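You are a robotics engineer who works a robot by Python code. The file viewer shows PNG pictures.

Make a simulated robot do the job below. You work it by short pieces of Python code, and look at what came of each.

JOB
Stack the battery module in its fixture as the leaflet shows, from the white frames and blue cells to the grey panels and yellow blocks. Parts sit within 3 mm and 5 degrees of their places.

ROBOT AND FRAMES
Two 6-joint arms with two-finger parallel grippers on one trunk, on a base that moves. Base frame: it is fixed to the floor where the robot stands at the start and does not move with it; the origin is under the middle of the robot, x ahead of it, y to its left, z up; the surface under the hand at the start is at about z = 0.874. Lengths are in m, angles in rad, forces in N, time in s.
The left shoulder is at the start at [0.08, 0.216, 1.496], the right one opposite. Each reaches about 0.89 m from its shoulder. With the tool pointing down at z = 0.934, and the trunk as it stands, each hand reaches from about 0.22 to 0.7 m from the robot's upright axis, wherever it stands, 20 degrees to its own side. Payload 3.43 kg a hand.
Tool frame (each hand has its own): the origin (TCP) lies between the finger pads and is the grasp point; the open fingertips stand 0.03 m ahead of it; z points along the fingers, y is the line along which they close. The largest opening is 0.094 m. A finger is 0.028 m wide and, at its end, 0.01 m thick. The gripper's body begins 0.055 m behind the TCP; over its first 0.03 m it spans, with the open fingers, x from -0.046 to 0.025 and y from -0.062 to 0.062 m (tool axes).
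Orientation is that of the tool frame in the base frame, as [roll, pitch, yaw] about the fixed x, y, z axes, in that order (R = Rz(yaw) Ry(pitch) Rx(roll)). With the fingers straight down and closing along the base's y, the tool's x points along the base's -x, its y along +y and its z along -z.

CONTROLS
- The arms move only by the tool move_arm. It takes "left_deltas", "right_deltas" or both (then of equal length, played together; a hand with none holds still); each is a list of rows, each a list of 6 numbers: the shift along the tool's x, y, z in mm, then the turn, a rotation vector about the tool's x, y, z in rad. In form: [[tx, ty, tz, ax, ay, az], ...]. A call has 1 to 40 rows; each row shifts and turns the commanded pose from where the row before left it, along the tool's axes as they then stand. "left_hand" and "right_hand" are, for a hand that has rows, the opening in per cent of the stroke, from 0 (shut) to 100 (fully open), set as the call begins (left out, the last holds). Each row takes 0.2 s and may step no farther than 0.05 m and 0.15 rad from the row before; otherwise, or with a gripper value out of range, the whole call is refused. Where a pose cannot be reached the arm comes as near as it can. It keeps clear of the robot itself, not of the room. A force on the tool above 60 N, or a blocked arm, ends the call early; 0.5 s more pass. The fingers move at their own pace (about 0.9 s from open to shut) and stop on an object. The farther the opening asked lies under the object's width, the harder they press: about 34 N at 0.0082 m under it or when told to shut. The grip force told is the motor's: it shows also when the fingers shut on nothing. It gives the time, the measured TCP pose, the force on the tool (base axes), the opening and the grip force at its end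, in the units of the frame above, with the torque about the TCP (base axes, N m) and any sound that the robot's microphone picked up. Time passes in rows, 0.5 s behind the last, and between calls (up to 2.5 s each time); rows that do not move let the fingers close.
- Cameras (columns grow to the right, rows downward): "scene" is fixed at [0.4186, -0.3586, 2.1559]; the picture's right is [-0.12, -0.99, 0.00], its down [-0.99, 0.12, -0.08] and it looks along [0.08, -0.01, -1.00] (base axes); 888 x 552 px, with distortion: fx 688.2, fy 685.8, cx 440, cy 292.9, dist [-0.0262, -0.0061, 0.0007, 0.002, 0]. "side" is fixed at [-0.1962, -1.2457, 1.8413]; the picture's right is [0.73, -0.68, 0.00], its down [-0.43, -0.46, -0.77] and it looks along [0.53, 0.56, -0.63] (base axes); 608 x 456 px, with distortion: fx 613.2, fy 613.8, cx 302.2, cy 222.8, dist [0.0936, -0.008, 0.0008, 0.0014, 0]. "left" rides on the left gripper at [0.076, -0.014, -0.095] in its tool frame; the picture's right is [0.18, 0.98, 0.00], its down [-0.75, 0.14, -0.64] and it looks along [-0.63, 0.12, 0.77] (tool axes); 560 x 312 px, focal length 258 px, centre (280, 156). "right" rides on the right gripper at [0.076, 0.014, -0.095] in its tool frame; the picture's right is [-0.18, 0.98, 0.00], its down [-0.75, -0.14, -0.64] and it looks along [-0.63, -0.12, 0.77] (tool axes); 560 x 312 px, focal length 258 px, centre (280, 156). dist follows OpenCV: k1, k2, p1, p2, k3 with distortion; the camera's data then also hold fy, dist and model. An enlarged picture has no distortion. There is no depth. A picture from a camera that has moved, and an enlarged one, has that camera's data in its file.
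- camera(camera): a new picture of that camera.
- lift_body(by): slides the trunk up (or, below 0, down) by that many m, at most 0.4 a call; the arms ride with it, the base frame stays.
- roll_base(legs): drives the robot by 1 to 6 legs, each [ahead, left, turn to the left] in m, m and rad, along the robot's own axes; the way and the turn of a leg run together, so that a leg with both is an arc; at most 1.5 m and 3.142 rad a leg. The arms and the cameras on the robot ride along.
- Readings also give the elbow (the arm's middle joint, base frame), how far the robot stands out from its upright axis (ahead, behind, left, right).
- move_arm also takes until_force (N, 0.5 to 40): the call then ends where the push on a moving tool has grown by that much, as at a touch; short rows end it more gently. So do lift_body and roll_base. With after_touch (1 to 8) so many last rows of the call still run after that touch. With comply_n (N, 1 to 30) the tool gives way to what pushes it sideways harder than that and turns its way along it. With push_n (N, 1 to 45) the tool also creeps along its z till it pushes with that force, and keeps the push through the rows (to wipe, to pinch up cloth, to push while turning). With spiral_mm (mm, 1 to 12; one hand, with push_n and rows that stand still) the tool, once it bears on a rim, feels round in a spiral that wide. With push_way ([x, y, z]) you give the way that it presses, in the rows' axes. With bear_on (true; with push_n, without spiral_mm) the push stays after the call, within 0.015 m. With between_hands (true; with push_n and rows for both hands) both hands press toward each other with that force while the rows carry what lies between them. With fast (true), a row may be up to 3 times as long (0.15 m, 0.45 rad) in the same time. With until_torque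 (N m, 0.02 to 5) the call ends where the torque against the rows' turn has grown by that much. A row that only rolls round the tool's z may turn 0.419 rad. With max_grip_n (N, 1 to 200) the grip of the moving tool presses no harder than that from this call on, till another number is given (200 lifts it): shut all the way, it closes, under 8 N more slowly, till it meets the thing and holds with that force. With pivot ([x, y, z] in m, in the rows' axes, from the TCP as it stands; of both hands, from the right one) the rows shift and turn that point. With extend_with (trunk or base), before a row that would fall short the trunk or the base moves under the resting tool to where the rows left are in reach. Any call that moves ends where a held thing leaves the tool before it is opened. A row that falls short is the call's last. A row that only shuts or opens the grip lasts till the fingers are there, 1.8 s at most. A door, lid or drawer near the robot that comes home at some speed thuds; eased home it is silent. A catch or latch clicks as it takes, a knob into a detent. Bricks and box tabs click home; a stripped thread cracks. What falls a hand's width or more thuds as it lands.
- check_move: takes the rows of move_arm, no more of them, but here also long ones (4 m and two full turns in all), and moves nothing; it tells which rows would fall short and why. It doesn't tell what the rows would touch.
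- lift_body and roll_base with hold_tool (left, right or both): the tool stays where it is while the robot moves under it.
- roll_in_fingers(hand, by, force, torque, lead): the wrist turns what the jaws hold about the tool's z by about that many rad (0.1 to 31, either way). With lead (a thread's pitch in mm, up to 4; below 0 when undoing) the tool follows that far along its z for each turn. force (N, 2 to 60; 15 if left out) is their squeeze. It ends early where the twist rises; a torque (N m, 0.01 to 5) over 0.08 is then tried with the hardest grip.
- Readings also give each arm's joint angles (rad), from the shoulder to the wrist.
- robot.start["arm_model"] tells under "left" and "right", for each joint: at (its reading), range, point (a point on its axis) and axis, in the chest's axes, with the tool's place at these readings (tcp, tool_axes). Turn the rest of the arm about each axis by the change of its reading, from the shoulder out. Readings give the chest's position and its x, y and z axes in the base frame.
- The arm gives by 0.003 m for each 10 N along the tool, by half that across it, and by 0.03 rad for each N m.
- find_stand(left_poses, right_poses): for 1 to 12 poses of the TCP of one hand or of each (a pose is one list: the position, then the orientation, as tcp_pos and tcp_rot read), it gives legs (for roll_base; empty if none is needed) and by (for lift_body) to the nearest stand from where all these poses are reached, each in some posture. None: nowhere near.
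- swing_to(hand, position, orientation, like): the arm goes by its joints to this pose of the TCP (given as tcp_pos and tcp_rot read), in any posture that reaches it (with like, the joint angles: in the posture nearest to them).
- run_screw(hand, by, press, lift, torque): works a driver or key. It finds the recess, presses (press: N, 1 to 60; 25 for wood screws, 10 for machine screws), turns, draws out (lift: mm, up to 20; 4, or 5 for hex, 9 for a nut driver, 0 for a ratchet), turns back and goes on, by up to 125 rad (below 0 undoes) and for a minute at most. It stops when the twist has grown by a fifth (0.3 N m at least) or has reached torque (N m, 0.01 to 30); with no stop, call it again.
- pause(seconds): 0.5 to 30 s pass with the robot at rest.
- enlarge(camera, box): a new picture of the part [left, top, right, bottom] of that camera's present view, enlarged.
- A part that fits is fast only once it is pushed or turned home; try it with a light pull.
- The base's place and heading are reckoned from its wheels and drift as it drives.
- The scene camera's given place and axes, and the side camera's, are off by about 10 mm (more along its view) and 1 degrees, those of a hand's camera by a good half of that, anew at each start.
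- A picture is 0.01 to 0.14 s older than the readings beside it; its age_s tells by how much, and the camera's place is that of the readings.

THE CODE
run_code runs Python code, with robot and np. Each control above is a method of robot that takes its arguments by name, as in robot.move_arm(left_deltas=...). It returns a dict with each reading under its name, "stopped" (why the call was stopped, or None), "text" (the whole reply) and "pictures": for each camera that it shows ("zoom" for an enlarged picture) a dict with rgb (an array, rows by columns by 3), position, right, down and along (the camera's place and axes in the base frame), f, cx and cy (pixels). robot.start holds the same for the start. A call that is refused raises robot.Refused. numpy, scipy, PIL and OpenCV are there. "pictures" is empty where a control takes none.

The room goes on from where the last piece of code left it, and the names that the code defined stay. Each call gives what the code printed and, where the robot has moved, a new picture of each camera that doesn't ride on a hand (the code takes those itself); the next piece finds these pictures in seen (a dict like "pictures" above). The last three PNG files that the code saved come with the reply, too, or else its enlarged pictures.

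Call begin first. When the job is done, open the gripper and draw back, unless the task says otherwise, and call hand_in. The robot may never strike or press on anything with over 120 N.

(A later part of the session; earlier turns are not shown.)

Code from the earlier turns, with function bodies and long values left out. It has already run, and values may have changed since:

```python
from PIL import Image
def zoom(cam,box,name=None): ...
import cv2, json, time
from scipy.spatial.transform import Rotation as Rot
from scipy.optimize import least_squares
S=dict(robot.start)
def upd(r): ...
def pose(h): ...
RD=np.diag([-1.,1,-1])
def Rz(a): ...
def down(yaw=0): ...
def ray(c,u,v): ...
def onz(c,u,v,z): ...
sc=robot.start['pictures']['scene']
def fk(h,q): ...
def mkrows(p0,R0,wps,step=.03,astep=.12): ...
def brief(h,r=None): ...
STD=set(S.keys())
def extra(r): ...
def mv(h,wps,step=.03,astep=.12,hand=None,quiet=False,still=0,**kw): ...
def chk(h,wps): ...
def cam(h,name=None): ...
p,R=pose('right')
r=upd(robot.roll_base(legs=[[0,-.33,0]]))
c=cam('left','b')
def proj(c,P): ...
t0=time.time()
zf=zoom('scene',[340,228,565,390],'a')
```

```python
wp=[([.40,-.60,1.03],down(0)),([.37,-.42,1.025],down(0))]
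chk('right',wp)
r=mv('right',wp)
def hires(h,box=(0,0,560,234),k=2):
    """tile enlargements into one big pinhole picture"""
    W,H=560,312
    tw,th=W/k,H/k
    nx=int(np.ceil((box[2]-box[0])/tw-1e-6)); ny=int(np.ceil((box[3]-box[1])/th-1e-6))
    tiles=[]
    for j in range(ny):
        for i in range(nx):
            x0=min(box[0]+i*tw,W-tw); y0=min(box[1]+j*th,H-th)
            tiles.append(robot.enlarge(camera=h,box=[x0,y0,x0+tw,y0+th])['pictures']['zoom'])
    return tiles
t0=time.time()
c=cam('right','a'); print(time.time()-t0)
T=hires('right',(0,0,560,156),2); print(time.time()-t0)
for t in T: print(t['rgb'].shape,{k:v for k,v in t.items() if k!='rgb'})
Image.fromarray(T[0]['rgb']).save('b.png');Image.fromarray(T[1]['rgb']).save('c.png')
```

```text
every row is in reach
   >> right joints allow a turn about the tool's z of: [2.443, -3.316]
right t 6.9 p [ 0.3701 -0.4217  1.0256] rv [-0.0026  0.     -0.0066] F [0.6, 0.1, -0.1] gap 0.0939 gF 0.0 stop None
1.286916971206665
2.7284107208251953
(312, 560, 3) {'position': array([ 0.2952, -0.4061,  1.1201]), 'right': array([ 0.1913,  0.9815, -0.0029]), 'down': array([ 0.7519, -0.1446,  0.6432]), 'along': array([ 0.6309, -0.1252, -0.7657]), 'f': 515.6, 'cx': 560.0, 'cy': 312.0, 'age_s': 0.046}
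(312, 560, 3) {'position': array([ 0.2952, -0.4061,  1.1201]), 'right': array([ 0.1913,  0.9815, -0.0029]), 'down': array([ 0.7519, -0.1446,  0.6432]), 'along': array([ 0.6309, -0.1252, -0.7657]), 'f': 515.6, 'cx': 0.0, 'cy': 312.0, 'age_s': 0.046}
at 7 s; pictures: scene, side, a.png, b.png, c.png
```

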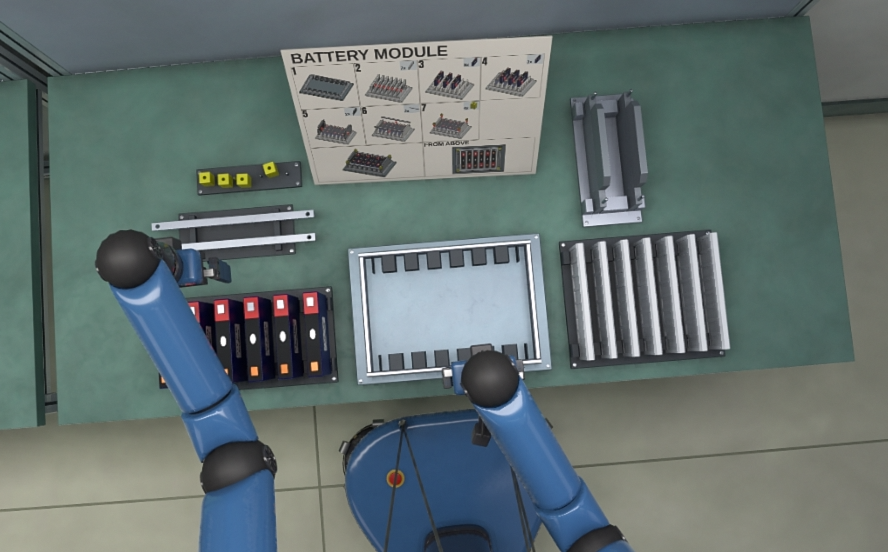

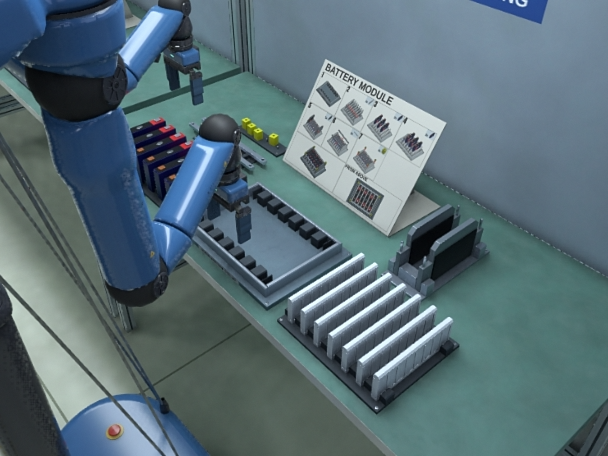

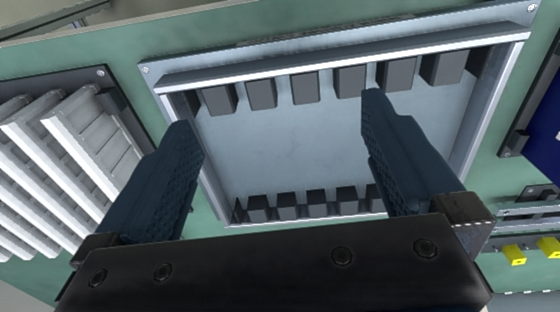

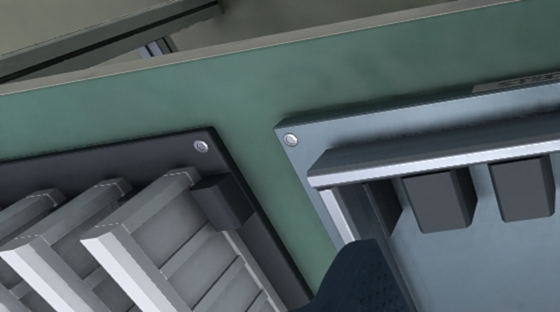

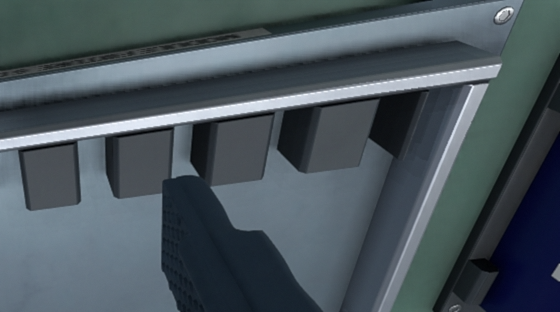

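```python
for i in range(3):
    r=upd(robot.pause(seconds=.5)); brief('right'); brief('left'); print(S['robot x, y, heading'],S['chest position'],S['chest axes'])
for i in range(3):
    r=mv('right',([.37,-.42,1.025],down(0))); print(S['robot x, y, heading'],S['chest position'],S['chest axes'])
def zat(h,u,v,k=6,W=560,H=312):
    tw,th=W/k,H/k
    x0=float(np.clip(u-tw/2,0,W-tw)); y0=float(np.clip(v-th/2,0,H-th))
    return robot.enlarge(camera=h,box=[x0,y0,x0+tw,y0+th])['pictures']['zoom']
z1=zat('right',145,70); z2=zat('right',100,73); z3=zat('right',532,8);z4=zat('right',372,100)
print({k:v for k,v in z1.items() if k!='rgb'})
Image.fromarray(np.vstack([np.hstack([z1['rgb'],z2['rgb']]),np.hstack([z3['rgb'],z4['rgb']])])).save('a.png')
```

```text
right t 7.4 p [ 0.369  -0.4201  1.026 ] rv [ 0.0004  0.001  -0.0086] F [0.5, -1.0, 0.0] gap 0.0939 gF 0.1 stop None
left t 7.4 p [0.575  0.016  1.0902] rv [ 0.0006 -0.     -0.0076] F [0.2, -0.4, -0.2] gap 0.0941 gF 0.0 stop None
[-0.0006, -0.3414, -0.001] [-0.0011, -0.3396, 1.4955] [[1.0, -0.0065, -0.0002], [0.0065, 1.0, -0.0002], [0.0002, 0.0002, 1.0]]
right t 7.9 p [ 0.3689 -0.4204  1.026 ] rv [ 0.0004  0.001  -0.0086] F [-0.5, -0.3, 0.1] gap 0.0939 gF 0.1 stop None
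left t 7.9 p [0.5757 0.0158 1.09  ] rv [ 0.0006 -0.     -0.0076] F [-1.1, 0.3, -0.2] gap 0.0941 gF 0.1 stop None
[-0.0006, -0.3414, -0.001] [-0.0012, -0.3407, 1.4949] [[1.0, -0.0065, -0.0002], [0.0065, 1.0, 0.0], [0.0002, 0.0, 1.0]]
right t 8.4 p [ 0.3689 -0.4203  1.026 ] rv [ 0.0004  0.001  -0.0086] F [-0.5, 0.0, -0.2] gap 0.0939 gF 0.0 stop None
left t 8.4 p [0.5757 0.0159 1.09  ] rv [ 0.0006 -0.     -0.0076] F [0.4, 0.6, -0.2] gap 0.0941 gF 0.1 stop None
[-0.0006, -0.3413, -0.001] [-0.0012, -0.3406, 1.4949] [[1.0, -0.0065, -0.0002], [0.0065, 1.0, 0.0], [0.0002, 0.0, 1.0]]
   >> right joints allow a turn about the tool's z of: [2.443, -3.316]
right t 8.9 p [ 0.3705 -0.4231  1.025 ] rv [-0.0006 -0.      0.0016] F [0.2, -1.0, -0.3] gap 0.0939 gF 0.1 stop None
[-0.0006, -0.3414, -0.001] [-0.0011, -0.3405, 1.4949] [[1.0, -0.0065, -0.0003], [0.0065, 1.0, -0.0001], [0.0003, 0.0001, 1.0]]
   >> right joints allow a turn about the tool's z of: [2.443, -3.316]
right t 9.4 p [ 0.3703 -0.4181  1.0247] rv [-0.0006 -0.002   0.0016] F [-0.1, -1.2, -1.1] gap 0.0939 gF 0.0 stop None
[-0.0006, -0.3414, -0.001] [-0.0013, -0.3406, 1.4949] [[1.0, -0.0065, -0.0002], [0.0065, 1.0, -0.0001], [0.0002, 0.0001, 1.0]]
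   >> right joints allow a turn about the tool's z of: [2.443, -3.316]
right t 10.1 p [ 0.3694 -0.4207  1.0256] rv [-0.0006 -0.002   0.0016] F [0.0, 0.9, 0.3] gap 0.0939 gF 0.1 stop None
[-0.0006, -0.3414, -0.001] [-0.0013, -0.3406, 1.4949] [[1.0, -0.0065, -0.0001], [0.0065, 1.0, 0.0], [0.0001, 0.0, 1.0]]
{'position': array([ 0.2944, -0.4058,  1.1193]), 'right': array([ 0.1824,  0.9832, -0.0001]), 'down': array([ 0.7535, -0.1396,  0.6423]), 'along': array([ 0.6316, -0.1172, -0.7663]), 'f': 1545.7, 'cx': 1089.4, 'cy': 671.6, 'age_s': 0.026}
at 10 s; pictures: scene, side, a.png
```

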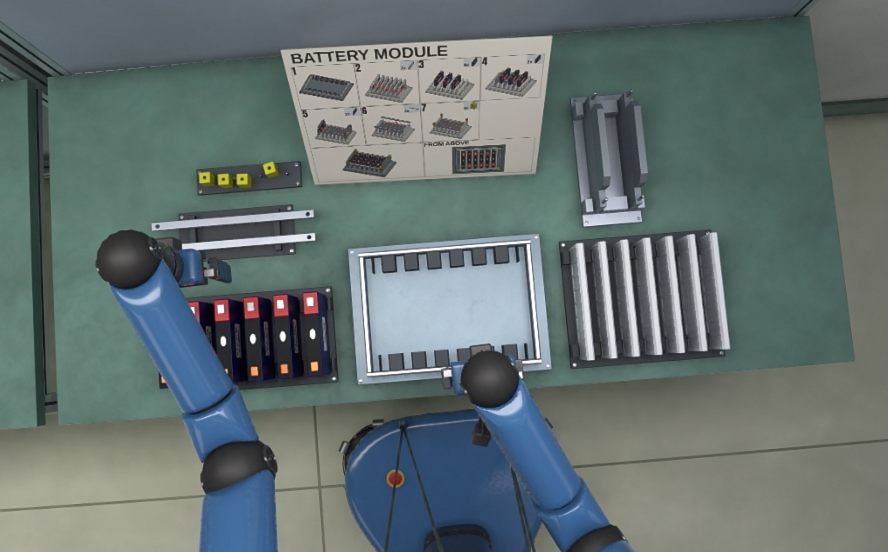

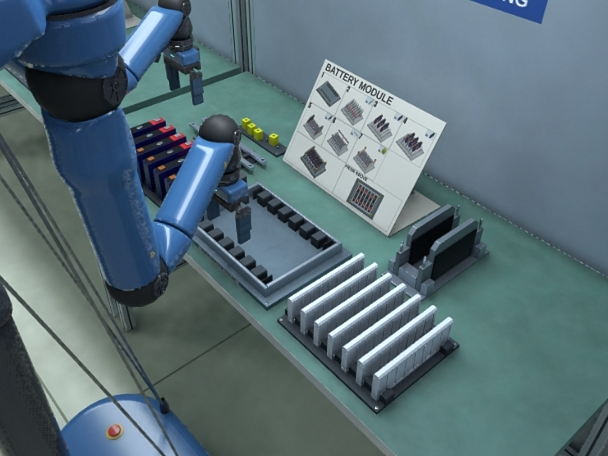

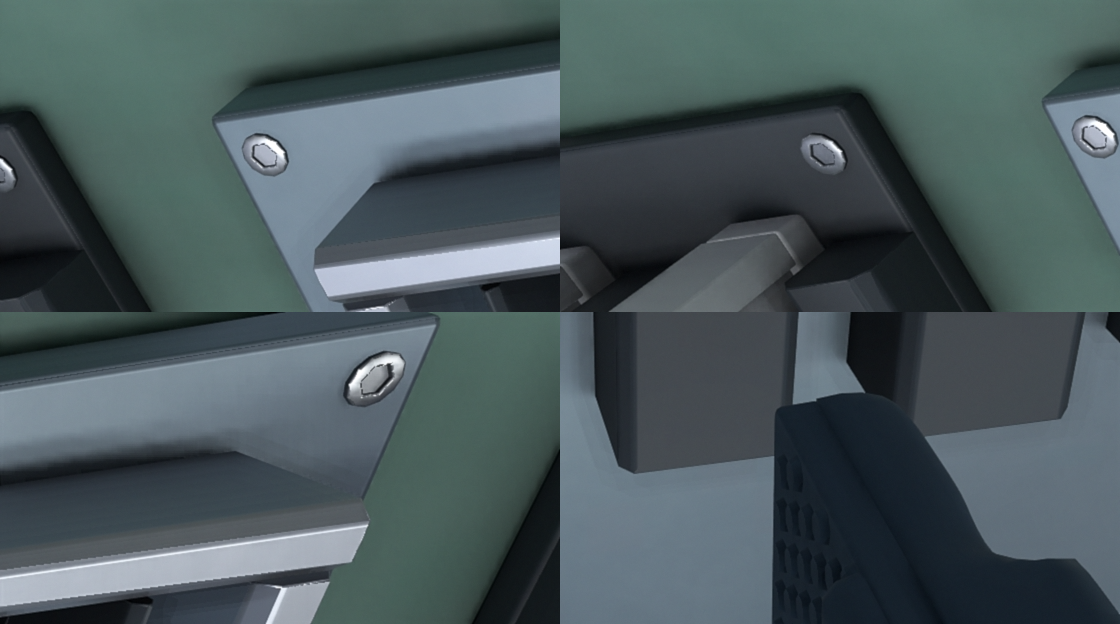

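```python
from scipy import ndimage as ndi
from scipy.signal import fftconvolve
def ortho(cs,cen,sx,sy,res,yaw=0.,interp=cv2.INTER_LINEAR):
    """top view on plane z=cen[2]; picture up = +x(yaw), right = -y. returns img, fn(px)->world"""
    if isinstance(cs,dict): cs=[cs]
    nx=int(round(sy/res)); ny=int(round(sx/res)); cen=np.array(cen,float); Ry=Rz(yaw)
    def w(u,v):
        u=np.asarray(u,float); v=np.asarray(v,float)
        L=np.stack([-(v-(ny-1)/2)*res,-(u-(nx-1)/2)*res,0*u],-1); return cen+L@Ry.T
    U,V=np.meshgrid(np.arange(nx),np.arange(ny)); P=w(U,V)
    out=np.zeros((ny,nx,3),np.uint8)
    for c in cs:
        q=(proj(c,P)-PO).astype(np.float32); H,W=c['rgb'].shape[:2]
        ok=(q[...,0]>=-.5)&(q[...,0]<=W-.5)&(q[...,1]>=-.5)&(q[...,1]<=H-.5)&((P-c['position'])@c['along']>0)
        im=cv2.remap(c['rgb'],q[...,0],q[...,1],interp,borderMode=cv2.BORDER_REPLICATE); out[ok]=im[ok]
    return out,w
PO=0.5   # pixel index = coordinate - 0.5
def findcircle(img,rs,res,search=None):
    g=ndi.gaussian_filter(img.astype(float).mean(2),1.0)
    valid=ndi.binary_erosion(img.sum(2)>0,iterations=4)
    gy,gx=np.gradient(g); mag=np.hypot(gx,gy)+1e-9
    wgt=np.minimum(mag,4.)*valid
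    z=wgt*((gx+1j*gy)/mag)**2
    best=None
    for r in rs:
        rp=r/res; n=int(rp+4); Y,X=np.mgrid[-n:n+1,-n:n+1]; D=np.hypot(X,Y)+1e-9
        k=np.exp(-(D-rp)**2/(2*1.0**2)); k=k/k.sum()*np.conj(((X+1j*Y)/D)**2)
        s=fftconvolve(z,k,mode='same').real
        if search is not None:
            YY,XX=np.mgrid[:s.shape[0],:s.shape[1]]; s=np.where(np.hypot(XX-(s.shape[1]-1)/2,YY-(s.shape[0]-1)/2)<search/res,s,0)
        i,j=np.unravel_index(s.argmax(),s.shape)
        if best is None or s[i,j]>best[0]:
            if 0<i<s.shape[0]-1 and 0<j<s.shape[1]-1:
                di=(s[i-1,j]-s[i+1,j])/(2*(s[i-1,j]-2*s[i,j]+s[i+1,j])); dj=(s[i,j-1]-s[i,j+1])/(2*(s[i,j-1]-2*s[i,j]+s[i,j+1]))
                best=(s[i,j],j+dj,i+di,r)
    return best
ZB=0.886
B={'fFL':onz(zf,103.8,80.5,ZB),'fFR':onz(zf,727,31,ZB),'fNR':onz(zf,767.5,468,ZB),'fNL':onz(zf,134.5,519.5,ZB),'rFL':onz(zf,818.5,57,ZB-.004),'rNL':onz(zf,856.5,464,ZB-.004),'cFR':onz(zf,23.5,210.5,ZB-.004),'cNR':onz(zf,43.5,511,ZB-.004)}
print(B)
ims=[]
for z,n in [(z1,'fNR'),(z2,'rNL'),(z3,'fNL')]:
    im,w=ortho(z,B[n],.06,.06,.00015)
    b=findcircle(im,np.arange(.0028,.0042,.0001),.00015); print(n,b,w(b[1],b[2]),w(b[1],b[2])-B[n])
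    cv2.circle(im,(int(round(b[1])),int(round(b[2]))),int(b[3]/.00015)+3,(255,0,0),1); ims.append(im)
Image.fromarray(np.hstack(ims)).save('a.png')
```

```text
{'fFL': array([ 0.6116, -0.2167,  0.886 ]), 'fFR': array([ 0.5971, -0.5611,  0.886 ]), 'fNR': array([ 0.3566, -0.5512,  0.886 ]), 'fNL': array([ 0.3709, -0.2064,  0.886 ]), 'rFL': array([ 0.5771, -0.6101,  0.882 ]), 'rNL': array([ 0.3527, -0.6003,  0.882 ]), 'cFR': array([ 0.5459, -0.1644,  0.882 ]), 'cNR': array([ 0.3813, -0.1572,  0.882 ])}
fNR (np.float64(3.6304722224039163), np.float64(172.37379328924578), np.float64(166.09520964581233), np.float64(0.0028)) [ 0.3616 -0.5472  0.886 ] [0.005  0.0041 0.    ]
rNL (np.float64(3.6843590807977638), np.float64(152.544463665922), np.float64(166.73178351609712), np.float64(0.0030999999999999995)) [ 0.3576 -0.5933  0.882 ] [0.0049 0.007  0.    ]
fNL (np.float64(3.3029913907404107), np.float64(274.1773874531197), np.float64(179.67041669946641), np.float64(0.003399999999999999)) [ 0.3738 -0.2176  0.886 ] [ 0.003  -0.0112  0.    ]
at 10 s; pictures: a.png
```

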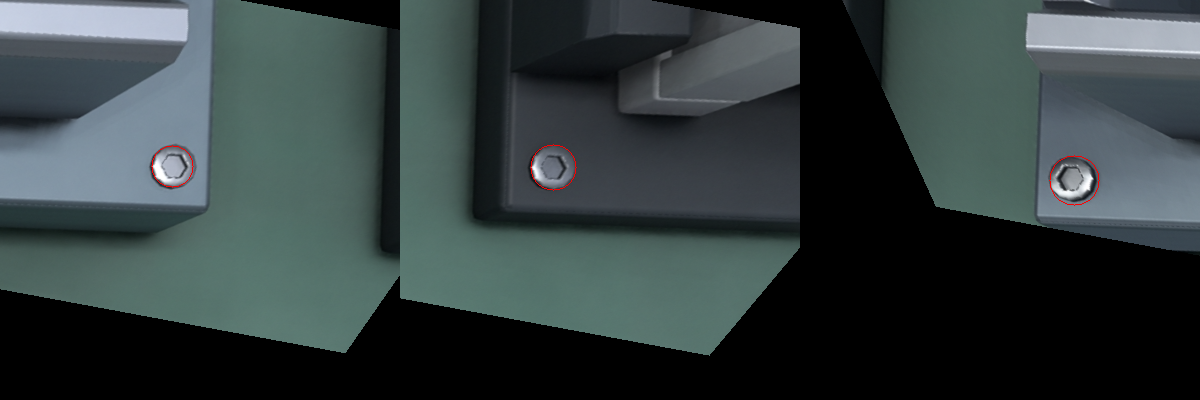

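```python
CAL={'right':np.zeros(6),'left':np.zeros(6)}
def camR(c): return np.stack([c['right'],c['down'],c['along']],1)
def fix(c,h,x=None):
    x=CAL[h] if x is None else x
    R=camR(c); U,_,Vt=np.linalg.svd(R); R=U@Vt
    R2=R@Rot.from_rotvec(x[:3]).as_matrix()
    d=dict(c); d.update(position=np.array(c['position'])+R@x[3:6],right=R2[:,0],down=R2[:,1],along=R2[:,2]); return d
def toolcam(h):
    c=cam(h); return c
MASK={}
def gripmask(h):
    m=np.zeros((312,560),np.uint8)
    if h=='right':
        cv2.fillPoly(m,[np.array([(165,120),(192,116),(210,155),(190,232),(370,215),(357,88),(385,84),(420,118),(470,188),(500,205),(500,312),(45,312),(70,235),(135,150)])],1)
    else:
        cv2.fillPoly(m,[np.array([(178,72),(203,72),(203,130),(185,186),(368,205),(352,140),(370,102),(392,105),(425,145),(490,220),(520,312),(45,312),(45,225),(75,170),(140,100)])],1)
    return m
MASK={h:gripmask(h) for h in('left','right')}
OBS=[]
def look(h,names,search=.02,rs=(.0031,.0033,.0035),store=True):
    c0=cam(h); c=fix(c0,h); res=[]
    for n in names:
        if (B[n]-c['position'])@c['along']<.05: continue
        u,v=proj(c,B[n])
        if not(4<u<556 and 4<v<308) or MASK[h][int(v),int(u)]: continue
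        if np.linalg.norm(B[n]-c['position'])>.45: continue
        z=zat(h,u,v); zc=fix(z,h)
        im,w=ortho(zc,B[n],2*search+.012,2*search+.012,.00015)
        b=findcircle(im,rs,.00015,search)
        if b is None: continue
        P=w(b[1],b[2]); uv=proj(zc,P)
        o=dict(h=h,n=n,z=z,uv=uv,s=b[0],P=P,pose=len(POSES)); res.append(o)
        if store: OBS.append(o)
    POSES.append(dict(c=c0,S=dict(S)))
    print('   ',[(o['n'],round(float(o['s']),1),((o['P']-B[o['n']])[:2]*1000).round(1).tolist()) for o in res])
    return res
POSES=[]
def tilt(yaw=0,fw=0,side=0): return Rz(yaw)@Rot.from_euler('y',-fw).as_matrix()@Rot.from_euler('x',side).as_matrix()@RD
plist=[([.37,-.42,1.02],tilt()),([.36,-.55,1.0],tilt()),([.36,-.52,1.02],tilt(0,0,.3)),([.36,-.50,1.02],tilt(0,0,-.3)),([.38,-.52,1.0],tilt(-.7)),([.42,-.52,1.0],tilt(-1.57)),([.56,-.50,1.0],tilt(-1.57)),([.56,-.55,1.0],tilt(-.7)),([.56,-.57,1.0],tilt(0))]
print(tilt(0,.3)[:,2])
chk('right',plist)
for P,R in plist:
    r=mv('right',(P,R),still=3,quiet=True)
    if r['stopped']: break
    brief('right'); look('right',list(B))
```

```text
[ 0.2955  0.     -0.9553]
right hand would fall short: row 6, 7 (row 6: joint 5 at its end (1 is at the shoulder); short by 0.004 m and 0.105 rad; another posture of the arm reaches the last pose; with extend_with the robot looks for a place from which the rows are in reach)
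   >> left_mean force: [-0.28, 0.05, -0.3] | right_mean force: [0.27, 0.09, -0.03] | right joints allow a turn about the tool's z of: [2.443, -3.316]
right t 10.9 p [ 0.371  -0.4194  1.019 ] rv [-0.0006 -0.002   0.0016] F [0.7, 0.3, 0.4] gap 0.0939 gF 0.1 stop None
    [('fFR', 1.7, [-3.8, 3.0]), ('fNR', 3.6, [5.1, 3.6]), ('fNL', 3.4, [2.6, -10.5]), ('rNL', 3.7, [5.1, 6.4]), ('cFR', 3.3, [-5.5, -12.2])]
   >> left_mean force: [0.05, 0.24, -0.4] | right_mean force: [0.18, -0.24, -0.04] | right joints allow a turn about the tool's z of: [2.967, -2.967]
right t 12.6 p [ 0.3582 -0.5474  0.9998] rv [0.0036 0.002  0.0036] F [-0.7, 0.6, 0.0] gap 0.0939 gF 0.1 stop None
    [('fNR', 3.3, [4.4, -2.3]), ('rNL', 3.7, [3.8, 0.1])]
   >> left_mean force: [0.2, 0.27, -0.09] | right_mean force: [-0.33, -0.02, -0.15] | right joints allow a turn about the tool's z of: [2.967, -2.967]
right t 13.9 p [ 0.3612 -0.5228  1.0195] rv [ 0.2976  0.0027 -0.002 ] F [-0.7, -0.4, 0.8] gap 0.0939 gF 0.1 stop None
    [('fNR', 3.3, [4.3, -3.2]), ('rNL', 3.7, [3.9, -0.7])]
   >> right hand out of reach, approached as far as the arm can: row 5 (row 5: joint 5 at its end (1 is at the shoulder); short by 0.005 m and 0.122 rad) | right joints allow a turn about the tool's z of: [2.793, -3.142]
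right t 15.3 p [ 0.3611 -0.5064  1.0183] rv [-0.1796 -0.0036 -0.0049] F [-0.4, 0.0, -0.2] gap 0.0939 gF 0.1 stop None
    [('fFR', 2.3, [-5.8, 0.7]), ('fNR', 3.4, [5.0, -1.3]), ('rFL', 1.4, [-4.5, 8.0]), ('rNL', 3.7, [4.9, 1.0])]
   >> left_mean force: [-0.08, 0.4, -0.09] | right_mean force: [-0.12, 0.21, 0.16] | right joints allow a turn about the tool's z of: [2.094, -3.665]
right t 17.1 p [ 0.3808 -0.5198  1.0005] rv [ 0.0013  0.0017 -0.6966] F [-0.7, -0.3, 0.7] gap 0.0939 gF 0.1 stop None
    [('fNR', 3.5, [4.9, -1.4]), ('rFL', 2.1, [-6.6, 3.6]), ('rNL', 3.7, [5.3, 1.0])]
   >> left_mean force: [0.16, -0.12, 0.26] | right_mean force: [-0.14, -0.13, 0.06] | right joints allow a turn about the tool's z of: [1.222, -4.538]
right t 19.4 p [ 0.4185 -0.5198  0.9997] rv [ 0.0028 -0.0013 -1.5736] F [1.3, -1.0, 0.1] gap 0.0939 gF 0.0 stop None
    [('fFR', 2.8, [-4.3, 2.7]), ('fNR', 2.0, [5.3, 1.5]), ('rFL', 2.8, [-4.5, 6.1]), ('rNL', 3.4, [6.4, 4.8])]
   >> left_mean force: [-0.07, 0.1, -0.07] | right_mean force: [0.2, 0.09, 0.11] | right joints allow a turn about the tool's z of: [1.222, -4.538]
right t 21.6 p [ 0.5606 -0.4999  0.9995] rv [ 0.0028 -0.0013 -1.5716] F [-0.1, 0.2, 0.6] gap 0.0939 gF 0.1 stop None
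    [('fFR', 3.3, [3.1, 3.4]), ('fNR', 1.5, [7.2, 6.0]), ('rFL', 3.7, [3.8, 6.9])]
   >> left_mean force: [0.3, -0.02, -0.03] | right_mean force: [-0.08, 0.01, -0.17] | right joints allow a turn about the tool's z of: [2.269, -3.665]
right t 23.9 p [ 0.5599 -0.551   0.9987] rv [-0.0032 -0.001  -0.6956] F [1.1, 0.7, -0.4] gap 0.0939 gF 0.0 stop None
    [('fFR', 2.7, [3.2, 0.1]), ('rFL', 3.5, [4.0, 3.4])]
   >> left_mean force: [0.07, -0.17, -0.19] | right_mean force: [-0.03, 0.16, -0.23] | right joints allow a turn about the tool's z of: [2.967, -2.967]
right t 25.8 p [ 0.5589 -0.5681  1.0006] rv [ 0.0006 -0.001   0.0016] F [-0.2, 0.9, 1.1] gap 0.0939 gF 0.0 stop None
    [('fFR', 2.8, [3.9, -1.7]), ('rFL', 3.5, [4.6, 0.9])]
at 26 s; pictures: scene, side, 089_zoom.png, 092_zoom.png, 093_zoom.png
```

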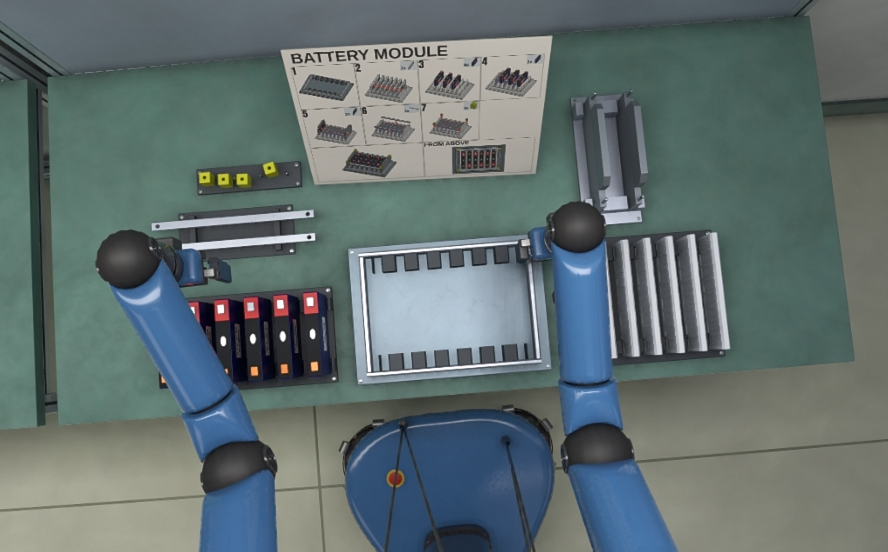

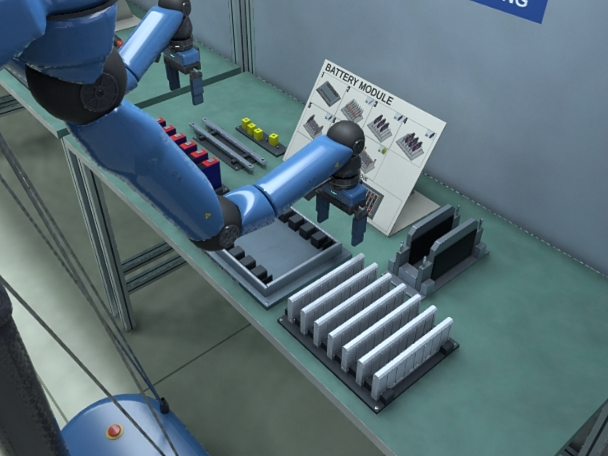

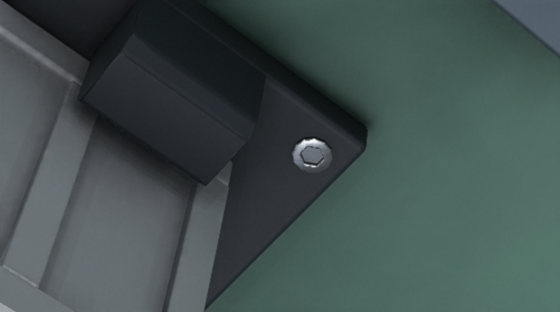

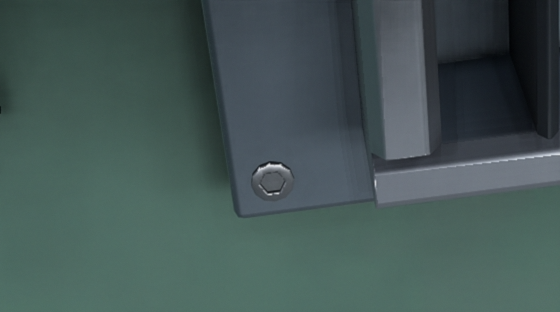

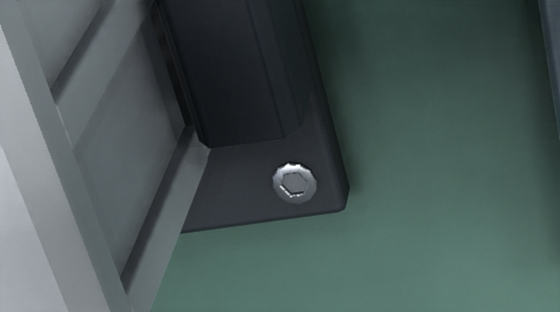

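```python
CMD={h:pose(h) for h in('left','right')}
def sync(h): CMD[h]=pose(h)
def err(h):
    p,R=pose(h); return (p-CMD[h][0])*1000, Rot.from_matrix(R@CMD[h][1].T).as_rotvec()*1000
def brief(h):
    p,R=pose(h); e=Rot.from_matrix(R@RD.T).as_rotvec(); d,a=err(h)
    print(h[0],'t',S['t'],'p',p,'rv',e.round(3),'meas-cmd',d.round(1),a.round(0),'F',S.get(h+'_mean force') if S.get('_mean') else S[h+'_force'],'gap',S[h+'_finger_gap'],'gF',S[h+'_finger_force'],('STOP '+str(S['stopped'])) if S['stopped'] else '')
def extra(r):
    S['_mean']='left_mean force' in r
    ls=[l for l in r['text'].split('\n') if l.split(':')[0] not in STD and 'mean force' not in l and 'allow a turn' not in l]
    if ls: print('   >>',' | '.join(ls))
    return ls
def mv(h,wps,step=.03,astep=.12,hand=None,quiet=False,still=0,**kw):
    if isinstance(wps,tuple): wps=[wps]
    p,R=CMD[h]; rows=mkrows(p,R,wps,step,astep)+[[0]*6]*still
    Rl=R
    for w in wps:
        if w[1] is not None: Rl=w[1]
    bad=False
    for i in range(0,len(rows),40):
        a={h+'_deltas':rows[i:i+40]}
        if hand is not None: a[h+'_hand']=hand
        r=upd(robot.move_arm(**a,**kw)); ls=extra(r)
        if r['stopped'] or any('out of reach' in l for l in ls): bad=True; break
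    CMD[h]=(np.array(wps[-1][0],float),Rl); r['bad']=bad
    if not quiet or bad: brief(h)
    if bad: sync(h)
    return r
def chk(h,wps):
    if isinstance(wps,tuple): wps=[wps]
    p,R=CMD[h]; rows=mkrows(p,R,wps,.1,.5)
    r=robot.check_move(**{h+'_deltas':rows}); print(r['text']); return r['text'].startswith('every row')
plist=[([.56,-.52,1.0],tilt(0,.3)),([.56,-.33,1.0],tilt(0.7)),([.55,-.26,1.0],tilt(0.)),([.55,-.28,1.0],tilt(1.57)),([.42,-.28,1.0],tilt(1.57)),([.42,-.30,1.0],tilt(2.3)),([.38,-.28,1.0],tilt(.7)),([.37,-.26,1.0],tilt(0)),([.37,-.33,.97],tilt(0.,.25)),([.37,-.50,.97],tilt(0.,.25)),([.42,-.49,1.0],tilt(-2.2))]
CMDS={}
if chk('right',plist):
  for P,R in plist:
    r=mv('right',(P,R),still=3)
    if r['bad']: break
    CMDS[len(POSES)]=CMD['right']; look('right',list(B))
```

```text
every row is in reach
r t 27.1 p [ 0.5622 -0.5188  1.0019] rv [ 0.001 -0.292 -0.001] meas-cmd [2.2 1.2 1.9] [ 1.  8. -0.] F [-0.03, 0.43, 0.09] gap 0.0939 gF 0.2 
    [('fFR', 2.8, [1.7, 1.2]), ('rFL', 3.1, [2.3, 4.7])]
r t 29.4 p [ 0.5616 -0.3299  1.0012] rv [0.001 0.005 0.697] meas-cmd [1.6 0.1 1.2] [-1.  5. -3.] F [-0.4, 0.25, -0.15] gap 0.0939 gF 0.2 
    [('fFL', 1.8, [-2.0, -7.2]), ('cFR', 1.6, [-1.4, -19.8])]
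r t 31.5 p [ 0.5501 -0.2612  1.0002] rv [ 0.     0.006 -0.002] meas-cmd [ 0.1 -1.2  0.2] [ 0.  6. -2.] F [0.06, 0.25, -0.04] gap 0.0939 gF 0.1 
    [('fFL', 2.7, [1.7, -2.8]), ('fFR', 1.8, [1.0, -0.3]), ('cFR', 3.5, [4.0, -5.5])]
r t 35.0 p [ 0.5504 -0.2811  0.9994] rv [0.002 0.    1.568] meas-cmd [ 0.4 -1.1 -0.6] [ 1.  2. -2.] F [-0.45, 0.04, -0.04] gap 0.0939 gF 0.1 
    [('fFL', 2.0, [-6.3, -4.9]), ('fNL', 1.5, [5.5, -3.4]), ('cFR', 3.7, [6.9, -6.7]), ('cNR', 3.3, [14.8, -7.6])]
r t 37.1 p [ 0.4216 -0.2804  1.0028] rv [0.002 0.    1.566] meas-cmd [ 1.6 -0.4  2.8] [ 1.  2. -4.] F [-0.08, 0.04, 0.14] gap 0.0939 gF 0.1 
    [('fFL', 1.5, [2.9, -5.9]), ('fNL', 3.0, [7.9, -5.3]), ('cNR', 3.3, [6.9, -8.9])]
r t 39.1 p [ 0.4205 -0.2988  1.001 ] rv [0.01  0.002 2.305] meas-cmd [0.5 1.2 1. ] [2. 8. 5.] F [-0.01, 0.08, 0.08] gap 0.0939 gF 0.1 
    [('fNL', 1.6, [16.4, -3.6]), ('cFR', 3.5, [-0.9, -5.5]), ('cNR', 3.0, [7.7, -7.0])]
r t 42.6 p [ 0.3818 -0.2784  1.0023] rv [0.006 0.004 0.698] meas-cmd [1.8 1.6 2.3] [ 4.  6. -2.] F [-0.06, 0.15, -0.18] gap 0.0939 gF 0.1 
    [('fNL', 3.2, [4.7, -4.5]), ('cFR', 3.3, [-6.7, -6.9])]
r t 44.5 p [ 0.3711 -0.2595  1.0011] rv [ 0.002  0.003 -0.002] meas-cmd [1.1 0.5 1.1] [ 2.  3. -2.] F [0.14, 0.1, 0.05] gap 0.0939 gF 0.1 
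    [('fNL', 3.3, [3.9, -3.7]), ('cNR', 3.3, [1.7, -6.4])]
r t 45.8 p [ 0.3706 -0.3292  0.973 ] rv [ 0.003 -0.241 -0.   ] meas-cmd [0.6 0.8 3. ] [3. 9. 0.] F [0.16, 0.15, -0.46] gap 0.0939 gF 0.0 
    [('fNL', 3.0, [0.1, -9.6]), ('cNR', 3.0, [-2.5, -13.4])]
r t 47.8 p [ 0.3709 -0.4983  0.9709] rv [-0.    -0.246  0.004] meas-cmd [0.9 1.7 0.9] [-1.  4.  4.] F [0.21, -0.27, -0.05] gap 0.0939 gF 0.1 
    [('fFR', 2.4, [-14.0, 2.5]), ('fNR', 3.2, [2.8, -0.1]), ('rFL', 1.5, [-13.3, 10.9]), ('rNL', 3.6, [2.6, 3.2])]
r t 52.3 p [ 0.421  -0.4881  1.0009] rv [-0.009  0.001 -2.199] meas-cmd [1.  1.9 0.9] [-3.  6.  1.] F [0.28, 0.04, 0.38] gap 0.0939 gF 0.0 
    [('fNR', 1.9, [12.0, 10.0]), ('rFL', 3.1, [-3.4, 8.4]), ('rNL', 3.4, [8.3, 7.4])]
at 52 s; pictures: scene, side, 145_zoom.png, 146_zoom.png, 147_zoom.png
```

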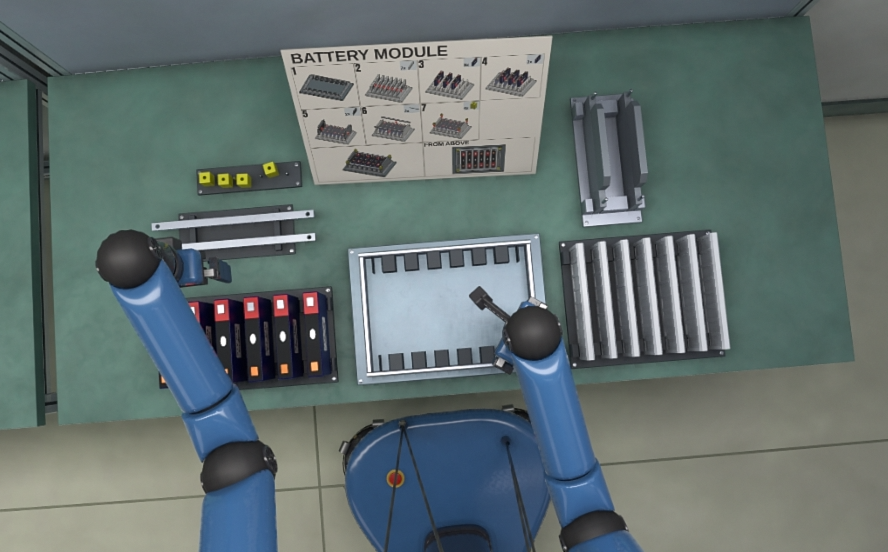

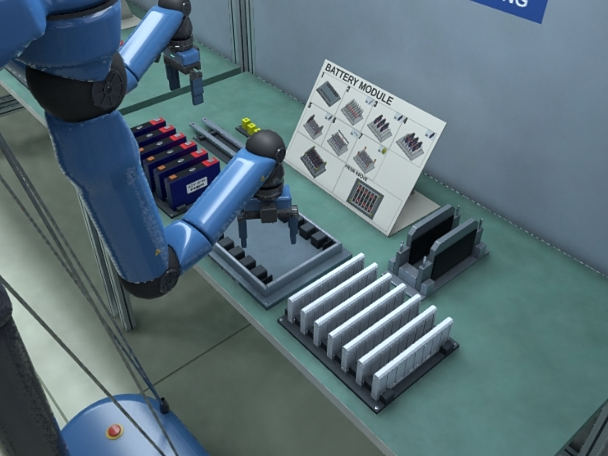

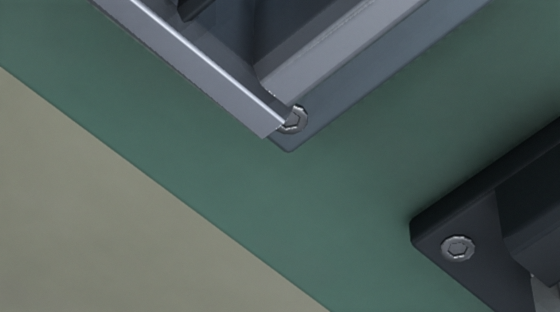

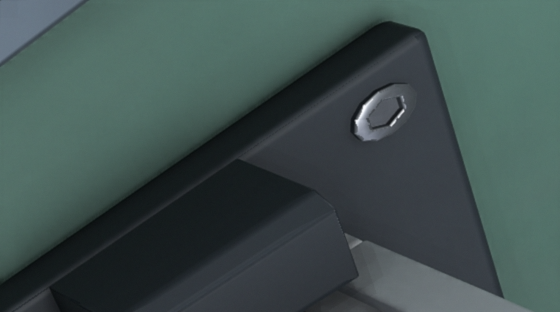

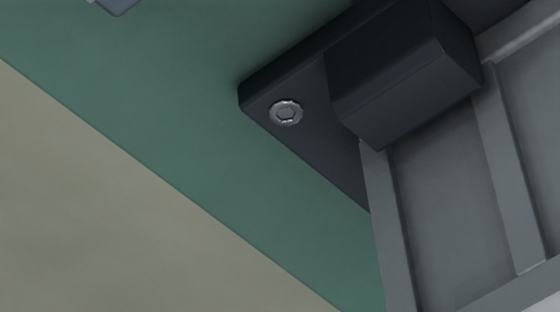

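```python
# scene bolt detections
SOBS={}
def scene_bolt(n,P,search=.006):
    u,v=proj(dict(sc),P)
    z=zat('scene',u,v,6,888,552)
    im,w=ortho(z,P,.03,.03,.0002); b=findcircle(im,(.0031,.0033,.0035),.0002,search)
    Q=w(b[1],b[2]); SOBS[n]=dict(z=z,uv=proj(z,Q),s=b[0]); print(n,round(b[0],1),((Q-P)*1000).round(1))
for n in B: scene_bolt(n,B[n])
def posefix(c,tcp,d):
    Rd=Rot.from_rotvec(d[3:]).as_matrix(); e=dict(c)
    e.update(position=tcp+d[:3]+Rd@(c['position']-tcp),right=Rd@c['right'],down=Rd@c['down'],along=Rd@c['along']); return e
def BA(obs,hands,names,usecmd=False):
    pids=sorted({o['pose'] for o in obs}); nh=len(hands)
    def unpack(x):
        cal={h:x[6*i:6*i+6] for i,h in enumerate(hands)}; k=6*nh; cs=x[k:k+6]; k+=6
        Bs={n:x[k+3*i:k+3*i+3] for i,n in enumerate(names)}; k+=3*len(names)
        D={p:x[k+6*i:k+6*i+6] for i,p in enumerate(pids)}; return cal,cs,Bs,D
    def res(x,show=False):
        cal,cs,Bs,D=unpack(x); r=[]
        for o in obs:
            h=o['h']; c=posefix(fix(o['z'],h,cal[h]),np.array(POSES[o['pose']]['S'][h+'_tcp_pos']),D[o['pose']])
            e=(proj(c,Bs[o['n']])-o['uv'])/c['f']*np.linalg.norm(Bs[o['n']]-c['position'])
            r+=list(e/.0002)
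            if show and np.linalg.norm(e)>.0004: print('res',o['pose'],o['n'],round(o['s'],1),(e*1000).round(2))
        for n in names:
            if n in SOBS:
                c=fix(SOBS[n]['z'],None,cs); e=(proj(c,Bs[n])-SOBS[n]['uv'])/c['f']*1.27; r+=list(e/.0002)
                if show: print('scene',n,(e*1000).round(2))
        for p in pids: r+=list(D[p][:3]/.0009)+list(D[p][3:]/.0025)
        for h in hands: r+=list(cal[h][:3]/.012)+list(cal[h][3:]/.006)
        r+=list(cs[:3]/.017)+list(cs[3:]/.015)
        for g in 'frc':
            zs=np.array([Bs[n][2] for n in names if n[0]==g])
            if len(zs): r+=list((zs-zs.mean())/.0002)
        return np.array(r)
    x0=np.concatenate([CAL[h] for h in hands]+[np.zeros(6)]+[B[n] for n in names]+[np.zeros(6)]*len(pids))
    s=least_squares(res,x0,x_scale=.001,loss='soft_l1',f_scale=2.); res(s.x,True)
    cov=np.linalg.inv(s.jac.T@s.jac); print('cost',s.cost,len(s.fun)-len(x0))
    return unpack(s.x),unpack(np.sqrt(np.diag(cov)))
good=[o for o in OBS if o['s']>2.3]
(cal,cs,Bs,D),(scal,scs,sB,sD)=BA(good,['right'],list(B))
print(cal,scal); print(cs,scs)
for n in Bs: print(n,Bs[n],sB[n])
for p in D:
    if p in CMDS:
        S_=POSES[p]['S']; print(p,(D[p]*1000).round(1),'cmd-meas',((CMDS[p][0]-S_['right_tcp_pos'])*1000).round(1))
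```

```text
fFL 3.2 [0.5 0.4 0. ]
fFR 3.4 [0.9 0.1 0. ]
fNR 0.6 [-1.7  4.7  0. ]
fNL 3.3 [-0.3  0.2  0. ]
rFL 3.8 [0.2 0.4 0. ]
rNL 3.8 [-0.1 -0.1  0. ]
cFR 3.8 [-0.1  0.3  0. ]
cNR 3.7 [-0.2 -0.1  0. ]
scene fFL [0.04 0.05]
scene fFR [-0.14  0.17]
scene fNR [ 3.03 -1.22]
scene fNL [-0.07 -0.13]
scene rFL [ 0.08 -0.12]
scene rNL [-0.44  0.75]
scene cFR [-0.04 -0.1 ]
scene cNR [0.03 0.18]
cost 64.99103892517509 86
{'right': array([-0.0051, -0.0056, -0.0029,  0.004 , -0.0049, -0.0027])} {'right': array([0.0018, 0.0023, 0.002 , 0.0006, 0.0014, 0.0015])}
[-0.0119 -0.0168 -0.0057  0.021  -0.0198  0.0057] [0.0073 0.0069 0.002  0.0091 0.0095 0.0031]
fFL [ 0.6173 -0.2148  0.8733] [0.0007 0.0007 0.0019]
fFR [ 0.6046 -0.5611  0.8732] [0.0006 0.0006 0.0019]
fNR [ 0.3617 -0.5519  0.8735] [0.0005 0.0004 0.0019]
fNL [ 0.374  -0.2058  0.8734] [0.0005 0.0005 0.0019]
rFL [ 0.5845 -0.6103  0.8676] [0.0006 0.0006 0.0019]
rNL [ 0.358  -0.6024  0.8674] [0.0005 0.0005 0.002 ]
cFR [ 0.5507 -0.1618  0.867 ] [0.0006 0.0007 0.002 ]
cNR [ 0.3839 -0.1558  0.867 ] [0.0006 0.0006 0.002 ]
9 [ 0.2 -0.6  0.7 -0.5 -0.5 -0.7] cmd-meas [-2.2 -1.2 -1.9]
11 [-0.2 -0.   0.1 -0.3 -0.2  0.8] cmd-meas [-0.1  1.2 -0.2]
12 [-0.   0.2 -0.   0.2 -0.1 -0.2] cmd-meas [-0.4  1.1  0.6]
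13 [ 0.1  1.   0.2  0.2  0.1 -0.2] cmd-meas [-1.6  0.4 -2.8]
14 [-0.2 -0.3 -0.6 -0.9  0.4  0.2] cmd-meas [-0.5 -1.2 -1. ]
15 [ 0.  -0.8  0.1 -0.5 -0.8 -0.2] cmd-meas [-1.8 -1.6 -2.3]
16 [-1.1 -0.8  0.1  0.2  0.7 -0.4] cmd-meas [-1.1 -0.5 -1.1]
17 [ 0.1  0.1  0.1  0.5 -0.2 -0.5] cmd-meas [-0.6 -0.8 -3. ]
18 [-0.3  0.6  0.4  0.6 -1.2  0.3] cmd-meas [-0.9 -1.7 -0.9]
19 [ 0.4  0.2  0.3  0.  -0.4  0.8] cmd-meas [-1.  -1.9 -0.9]
at 52 s; pictures: 154_zoom.png, 155_zoom.png, 156_zoom.png
```

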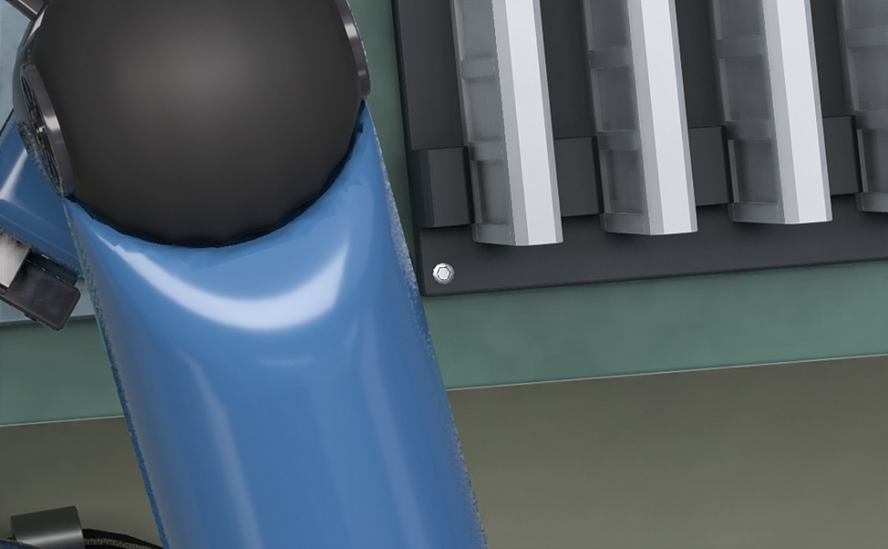

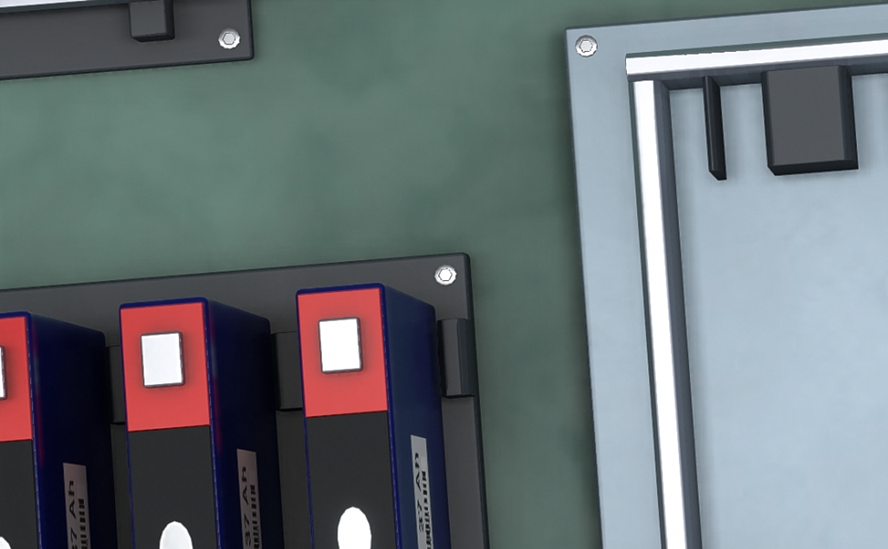

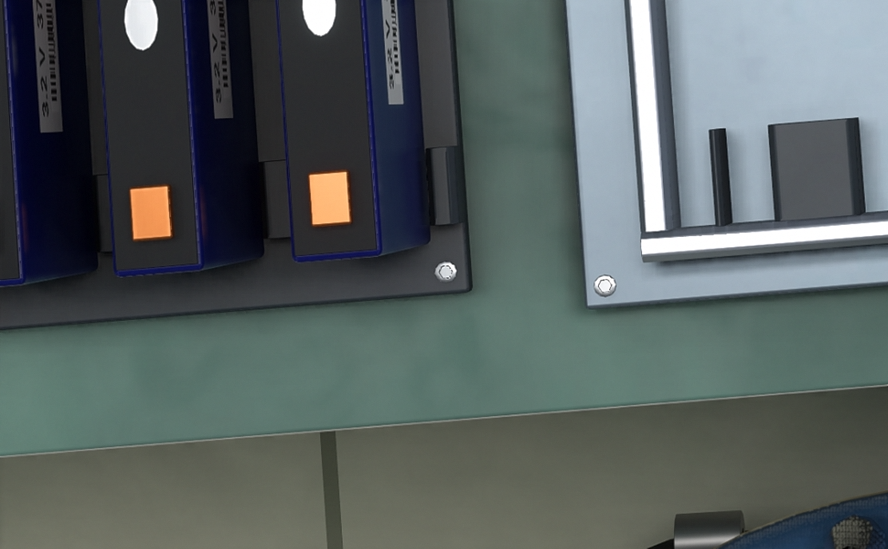

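```python
P=onz(zf,767.5,468,ZB); im,w=ortho(zf,P,.03,.03,.0002); b=findcircle(im,(.0031,.0033,.0035),.0002,.003); SOBS['fNR']=dict(z=zf,uv=proj(zf,w(b[1],b[2])),s=b[0]); print(b)
(cal,cs,Bs,D),(scal,scs,sB,sD)=BA(good,['right'],list(B))
print(cal,scal); print(cs,scs)
for n in Bs: print(n,Bs[n],sB[n])
CAL['right']=cal['right'].copy(); CAL['scene']=cs.copy(); B={n:Bs[n].copy() for n in Bs}
FC=np.mean([B[n] for n in B if n[0]=='f'],0)
vy=(B['fFL']-B['fFR']+B['fNL']-B['fNR'])/2; vx=(B['fFL']-B['fNL']+B['fFR']-B['fNR'])/2
YAW=(np.arctan2(-vy[0],vy[1])*2+np.arctan2(vx[1],vx[0]))/3; print(FC,YAW,np.arctan2(-vy[0],vy[1]),np.arctan2(vx[1],vx[0]),np.linalg.norm(vx),np.linalg.norm(vy))
def T2W(p): return FC+np.asarray(p,float)@Rz(YAW).T
def W2T(p): return (np.asarray(p,float)-FC)@Rz(YAW)
for n in B: print(n,(W2T(B[n])*1000).round(1))
def grid(im,cenT,res,stepmm=10,col=(255,255,0)):
    im=im.copy(); ny,nx=im.shape[:2]
    x1=cenT[0]+(ny-1)/2*res; y1=cenT[1]+(nx-1)/2*res
    for k in range(int(np.ceil((x1-ny*res)*1000/stepmm)),int(np.floor(x1*1000/stepmm))+1):
        v=int(round((x1-k*stepmm/1000)/res)); cv2.line(im,(0,v),(8,v),col,1); cv2.putText(im,str(k*stepmm),(10,v+4),0,.35,col,1)
    for k in range(int(np.ceil((y1-nx*res)*1000/stepmm)),int(np.floor(y1*1000/stepmm))+1):
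        u=int(round((y1-k*stepmm/1000)/res)); cv2.line(im,(u,0),(u,8),col,1); cv2.putText(im,str(k*stepmm),(u-12,20),0,.35,col,1)
    return im
def topview(cs,cenT,sx,sy,res,stepmm=10):
    im,w=ortho(cs,T2W(cenT),sx,sy,res,YAW); return grid(im,cenT,res,stepmm)
Image.fromarray(topview(fix(zf,'scene'),[0,0,0],.27,.37,.0003,20)).save('a.png')
```

```text
(np.float64(3.1560552982026566), np.float64(73.55955241740615), np.float64(76.76116702145782), 0.0033)
scene fFL [0.06 0.02]
scene fFR [0.02 0.13]
scene fNR [-0.15 -0.27]
scene fNL [ 0.05 -0.13]
scene rFL [-0.02 -0.1 ]
scene rNL [0.09 0.2 ]
scene cFR [-0.03 -0.13]
scene cNR [-0.02  0.34]
cost 19.3580099855801 86
{'right': array([-0.005 , -0.0047, -0.0021,  0.0035, -0.0043, -0.0028])} {'right': array([0.0017, 0.0023, 0.002 , 0.0006, 0.0014, 0.0014])}
[-0.0037 -0.0087 -0.0042  0.0104 -0.0091  0.0057] [0.0064 0.006  0.0019 0.0078 0.0082 0.003 ]
fFL [ 0.6173 -0.2148  0.8741] [0.0007 0.0007 0.0019]
fFR [ 0.6042 -0.5612  0.874 ] [0.0006 0.0005 0.0019]
fNR [ 0.3619 -0.5524  0.8741] [0.0004 0.0004 0.0019]
fNL [ 0.3744 -0.2057  0.8741] [0.0005 0.0005 0.0019]
rFL [ 0.584  -0.6103  0.8688] [0.0006 0.0006 0.0019]
rNL [ 0.3579 -0.6023  0.8688] [0.0005 0.0005 0.0019]
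cFR [ 0.5508 -0.162   0.868 ] [0.0006 0.0007 0.0019]
cNR [ 0.3842 -0.1559  0.8679] [0.0006 0.0006 0.0019]
[ 0.4894 -0.3835  0.8741] -0.03687356039051261 -0.0368440562723739 -0.03693256862679002 0.24278214727234154 0.34674537551082596
fFL [121.5 173.3  -0. ]
fFR [ 121.3 -173.3   -0.1]
fNR [-121.2 -173.4    0. ]
fNL [-121.5  173.4    0. ]
rFL [ 102.9 -223.1   -5.3]
rNL [-123.3 -223.4   -5.3]
cFR [ 53.2 223.6  -6.1]
cNR [-113.5  223.7   -6.2]
at 52 s; pictures: a.png
```

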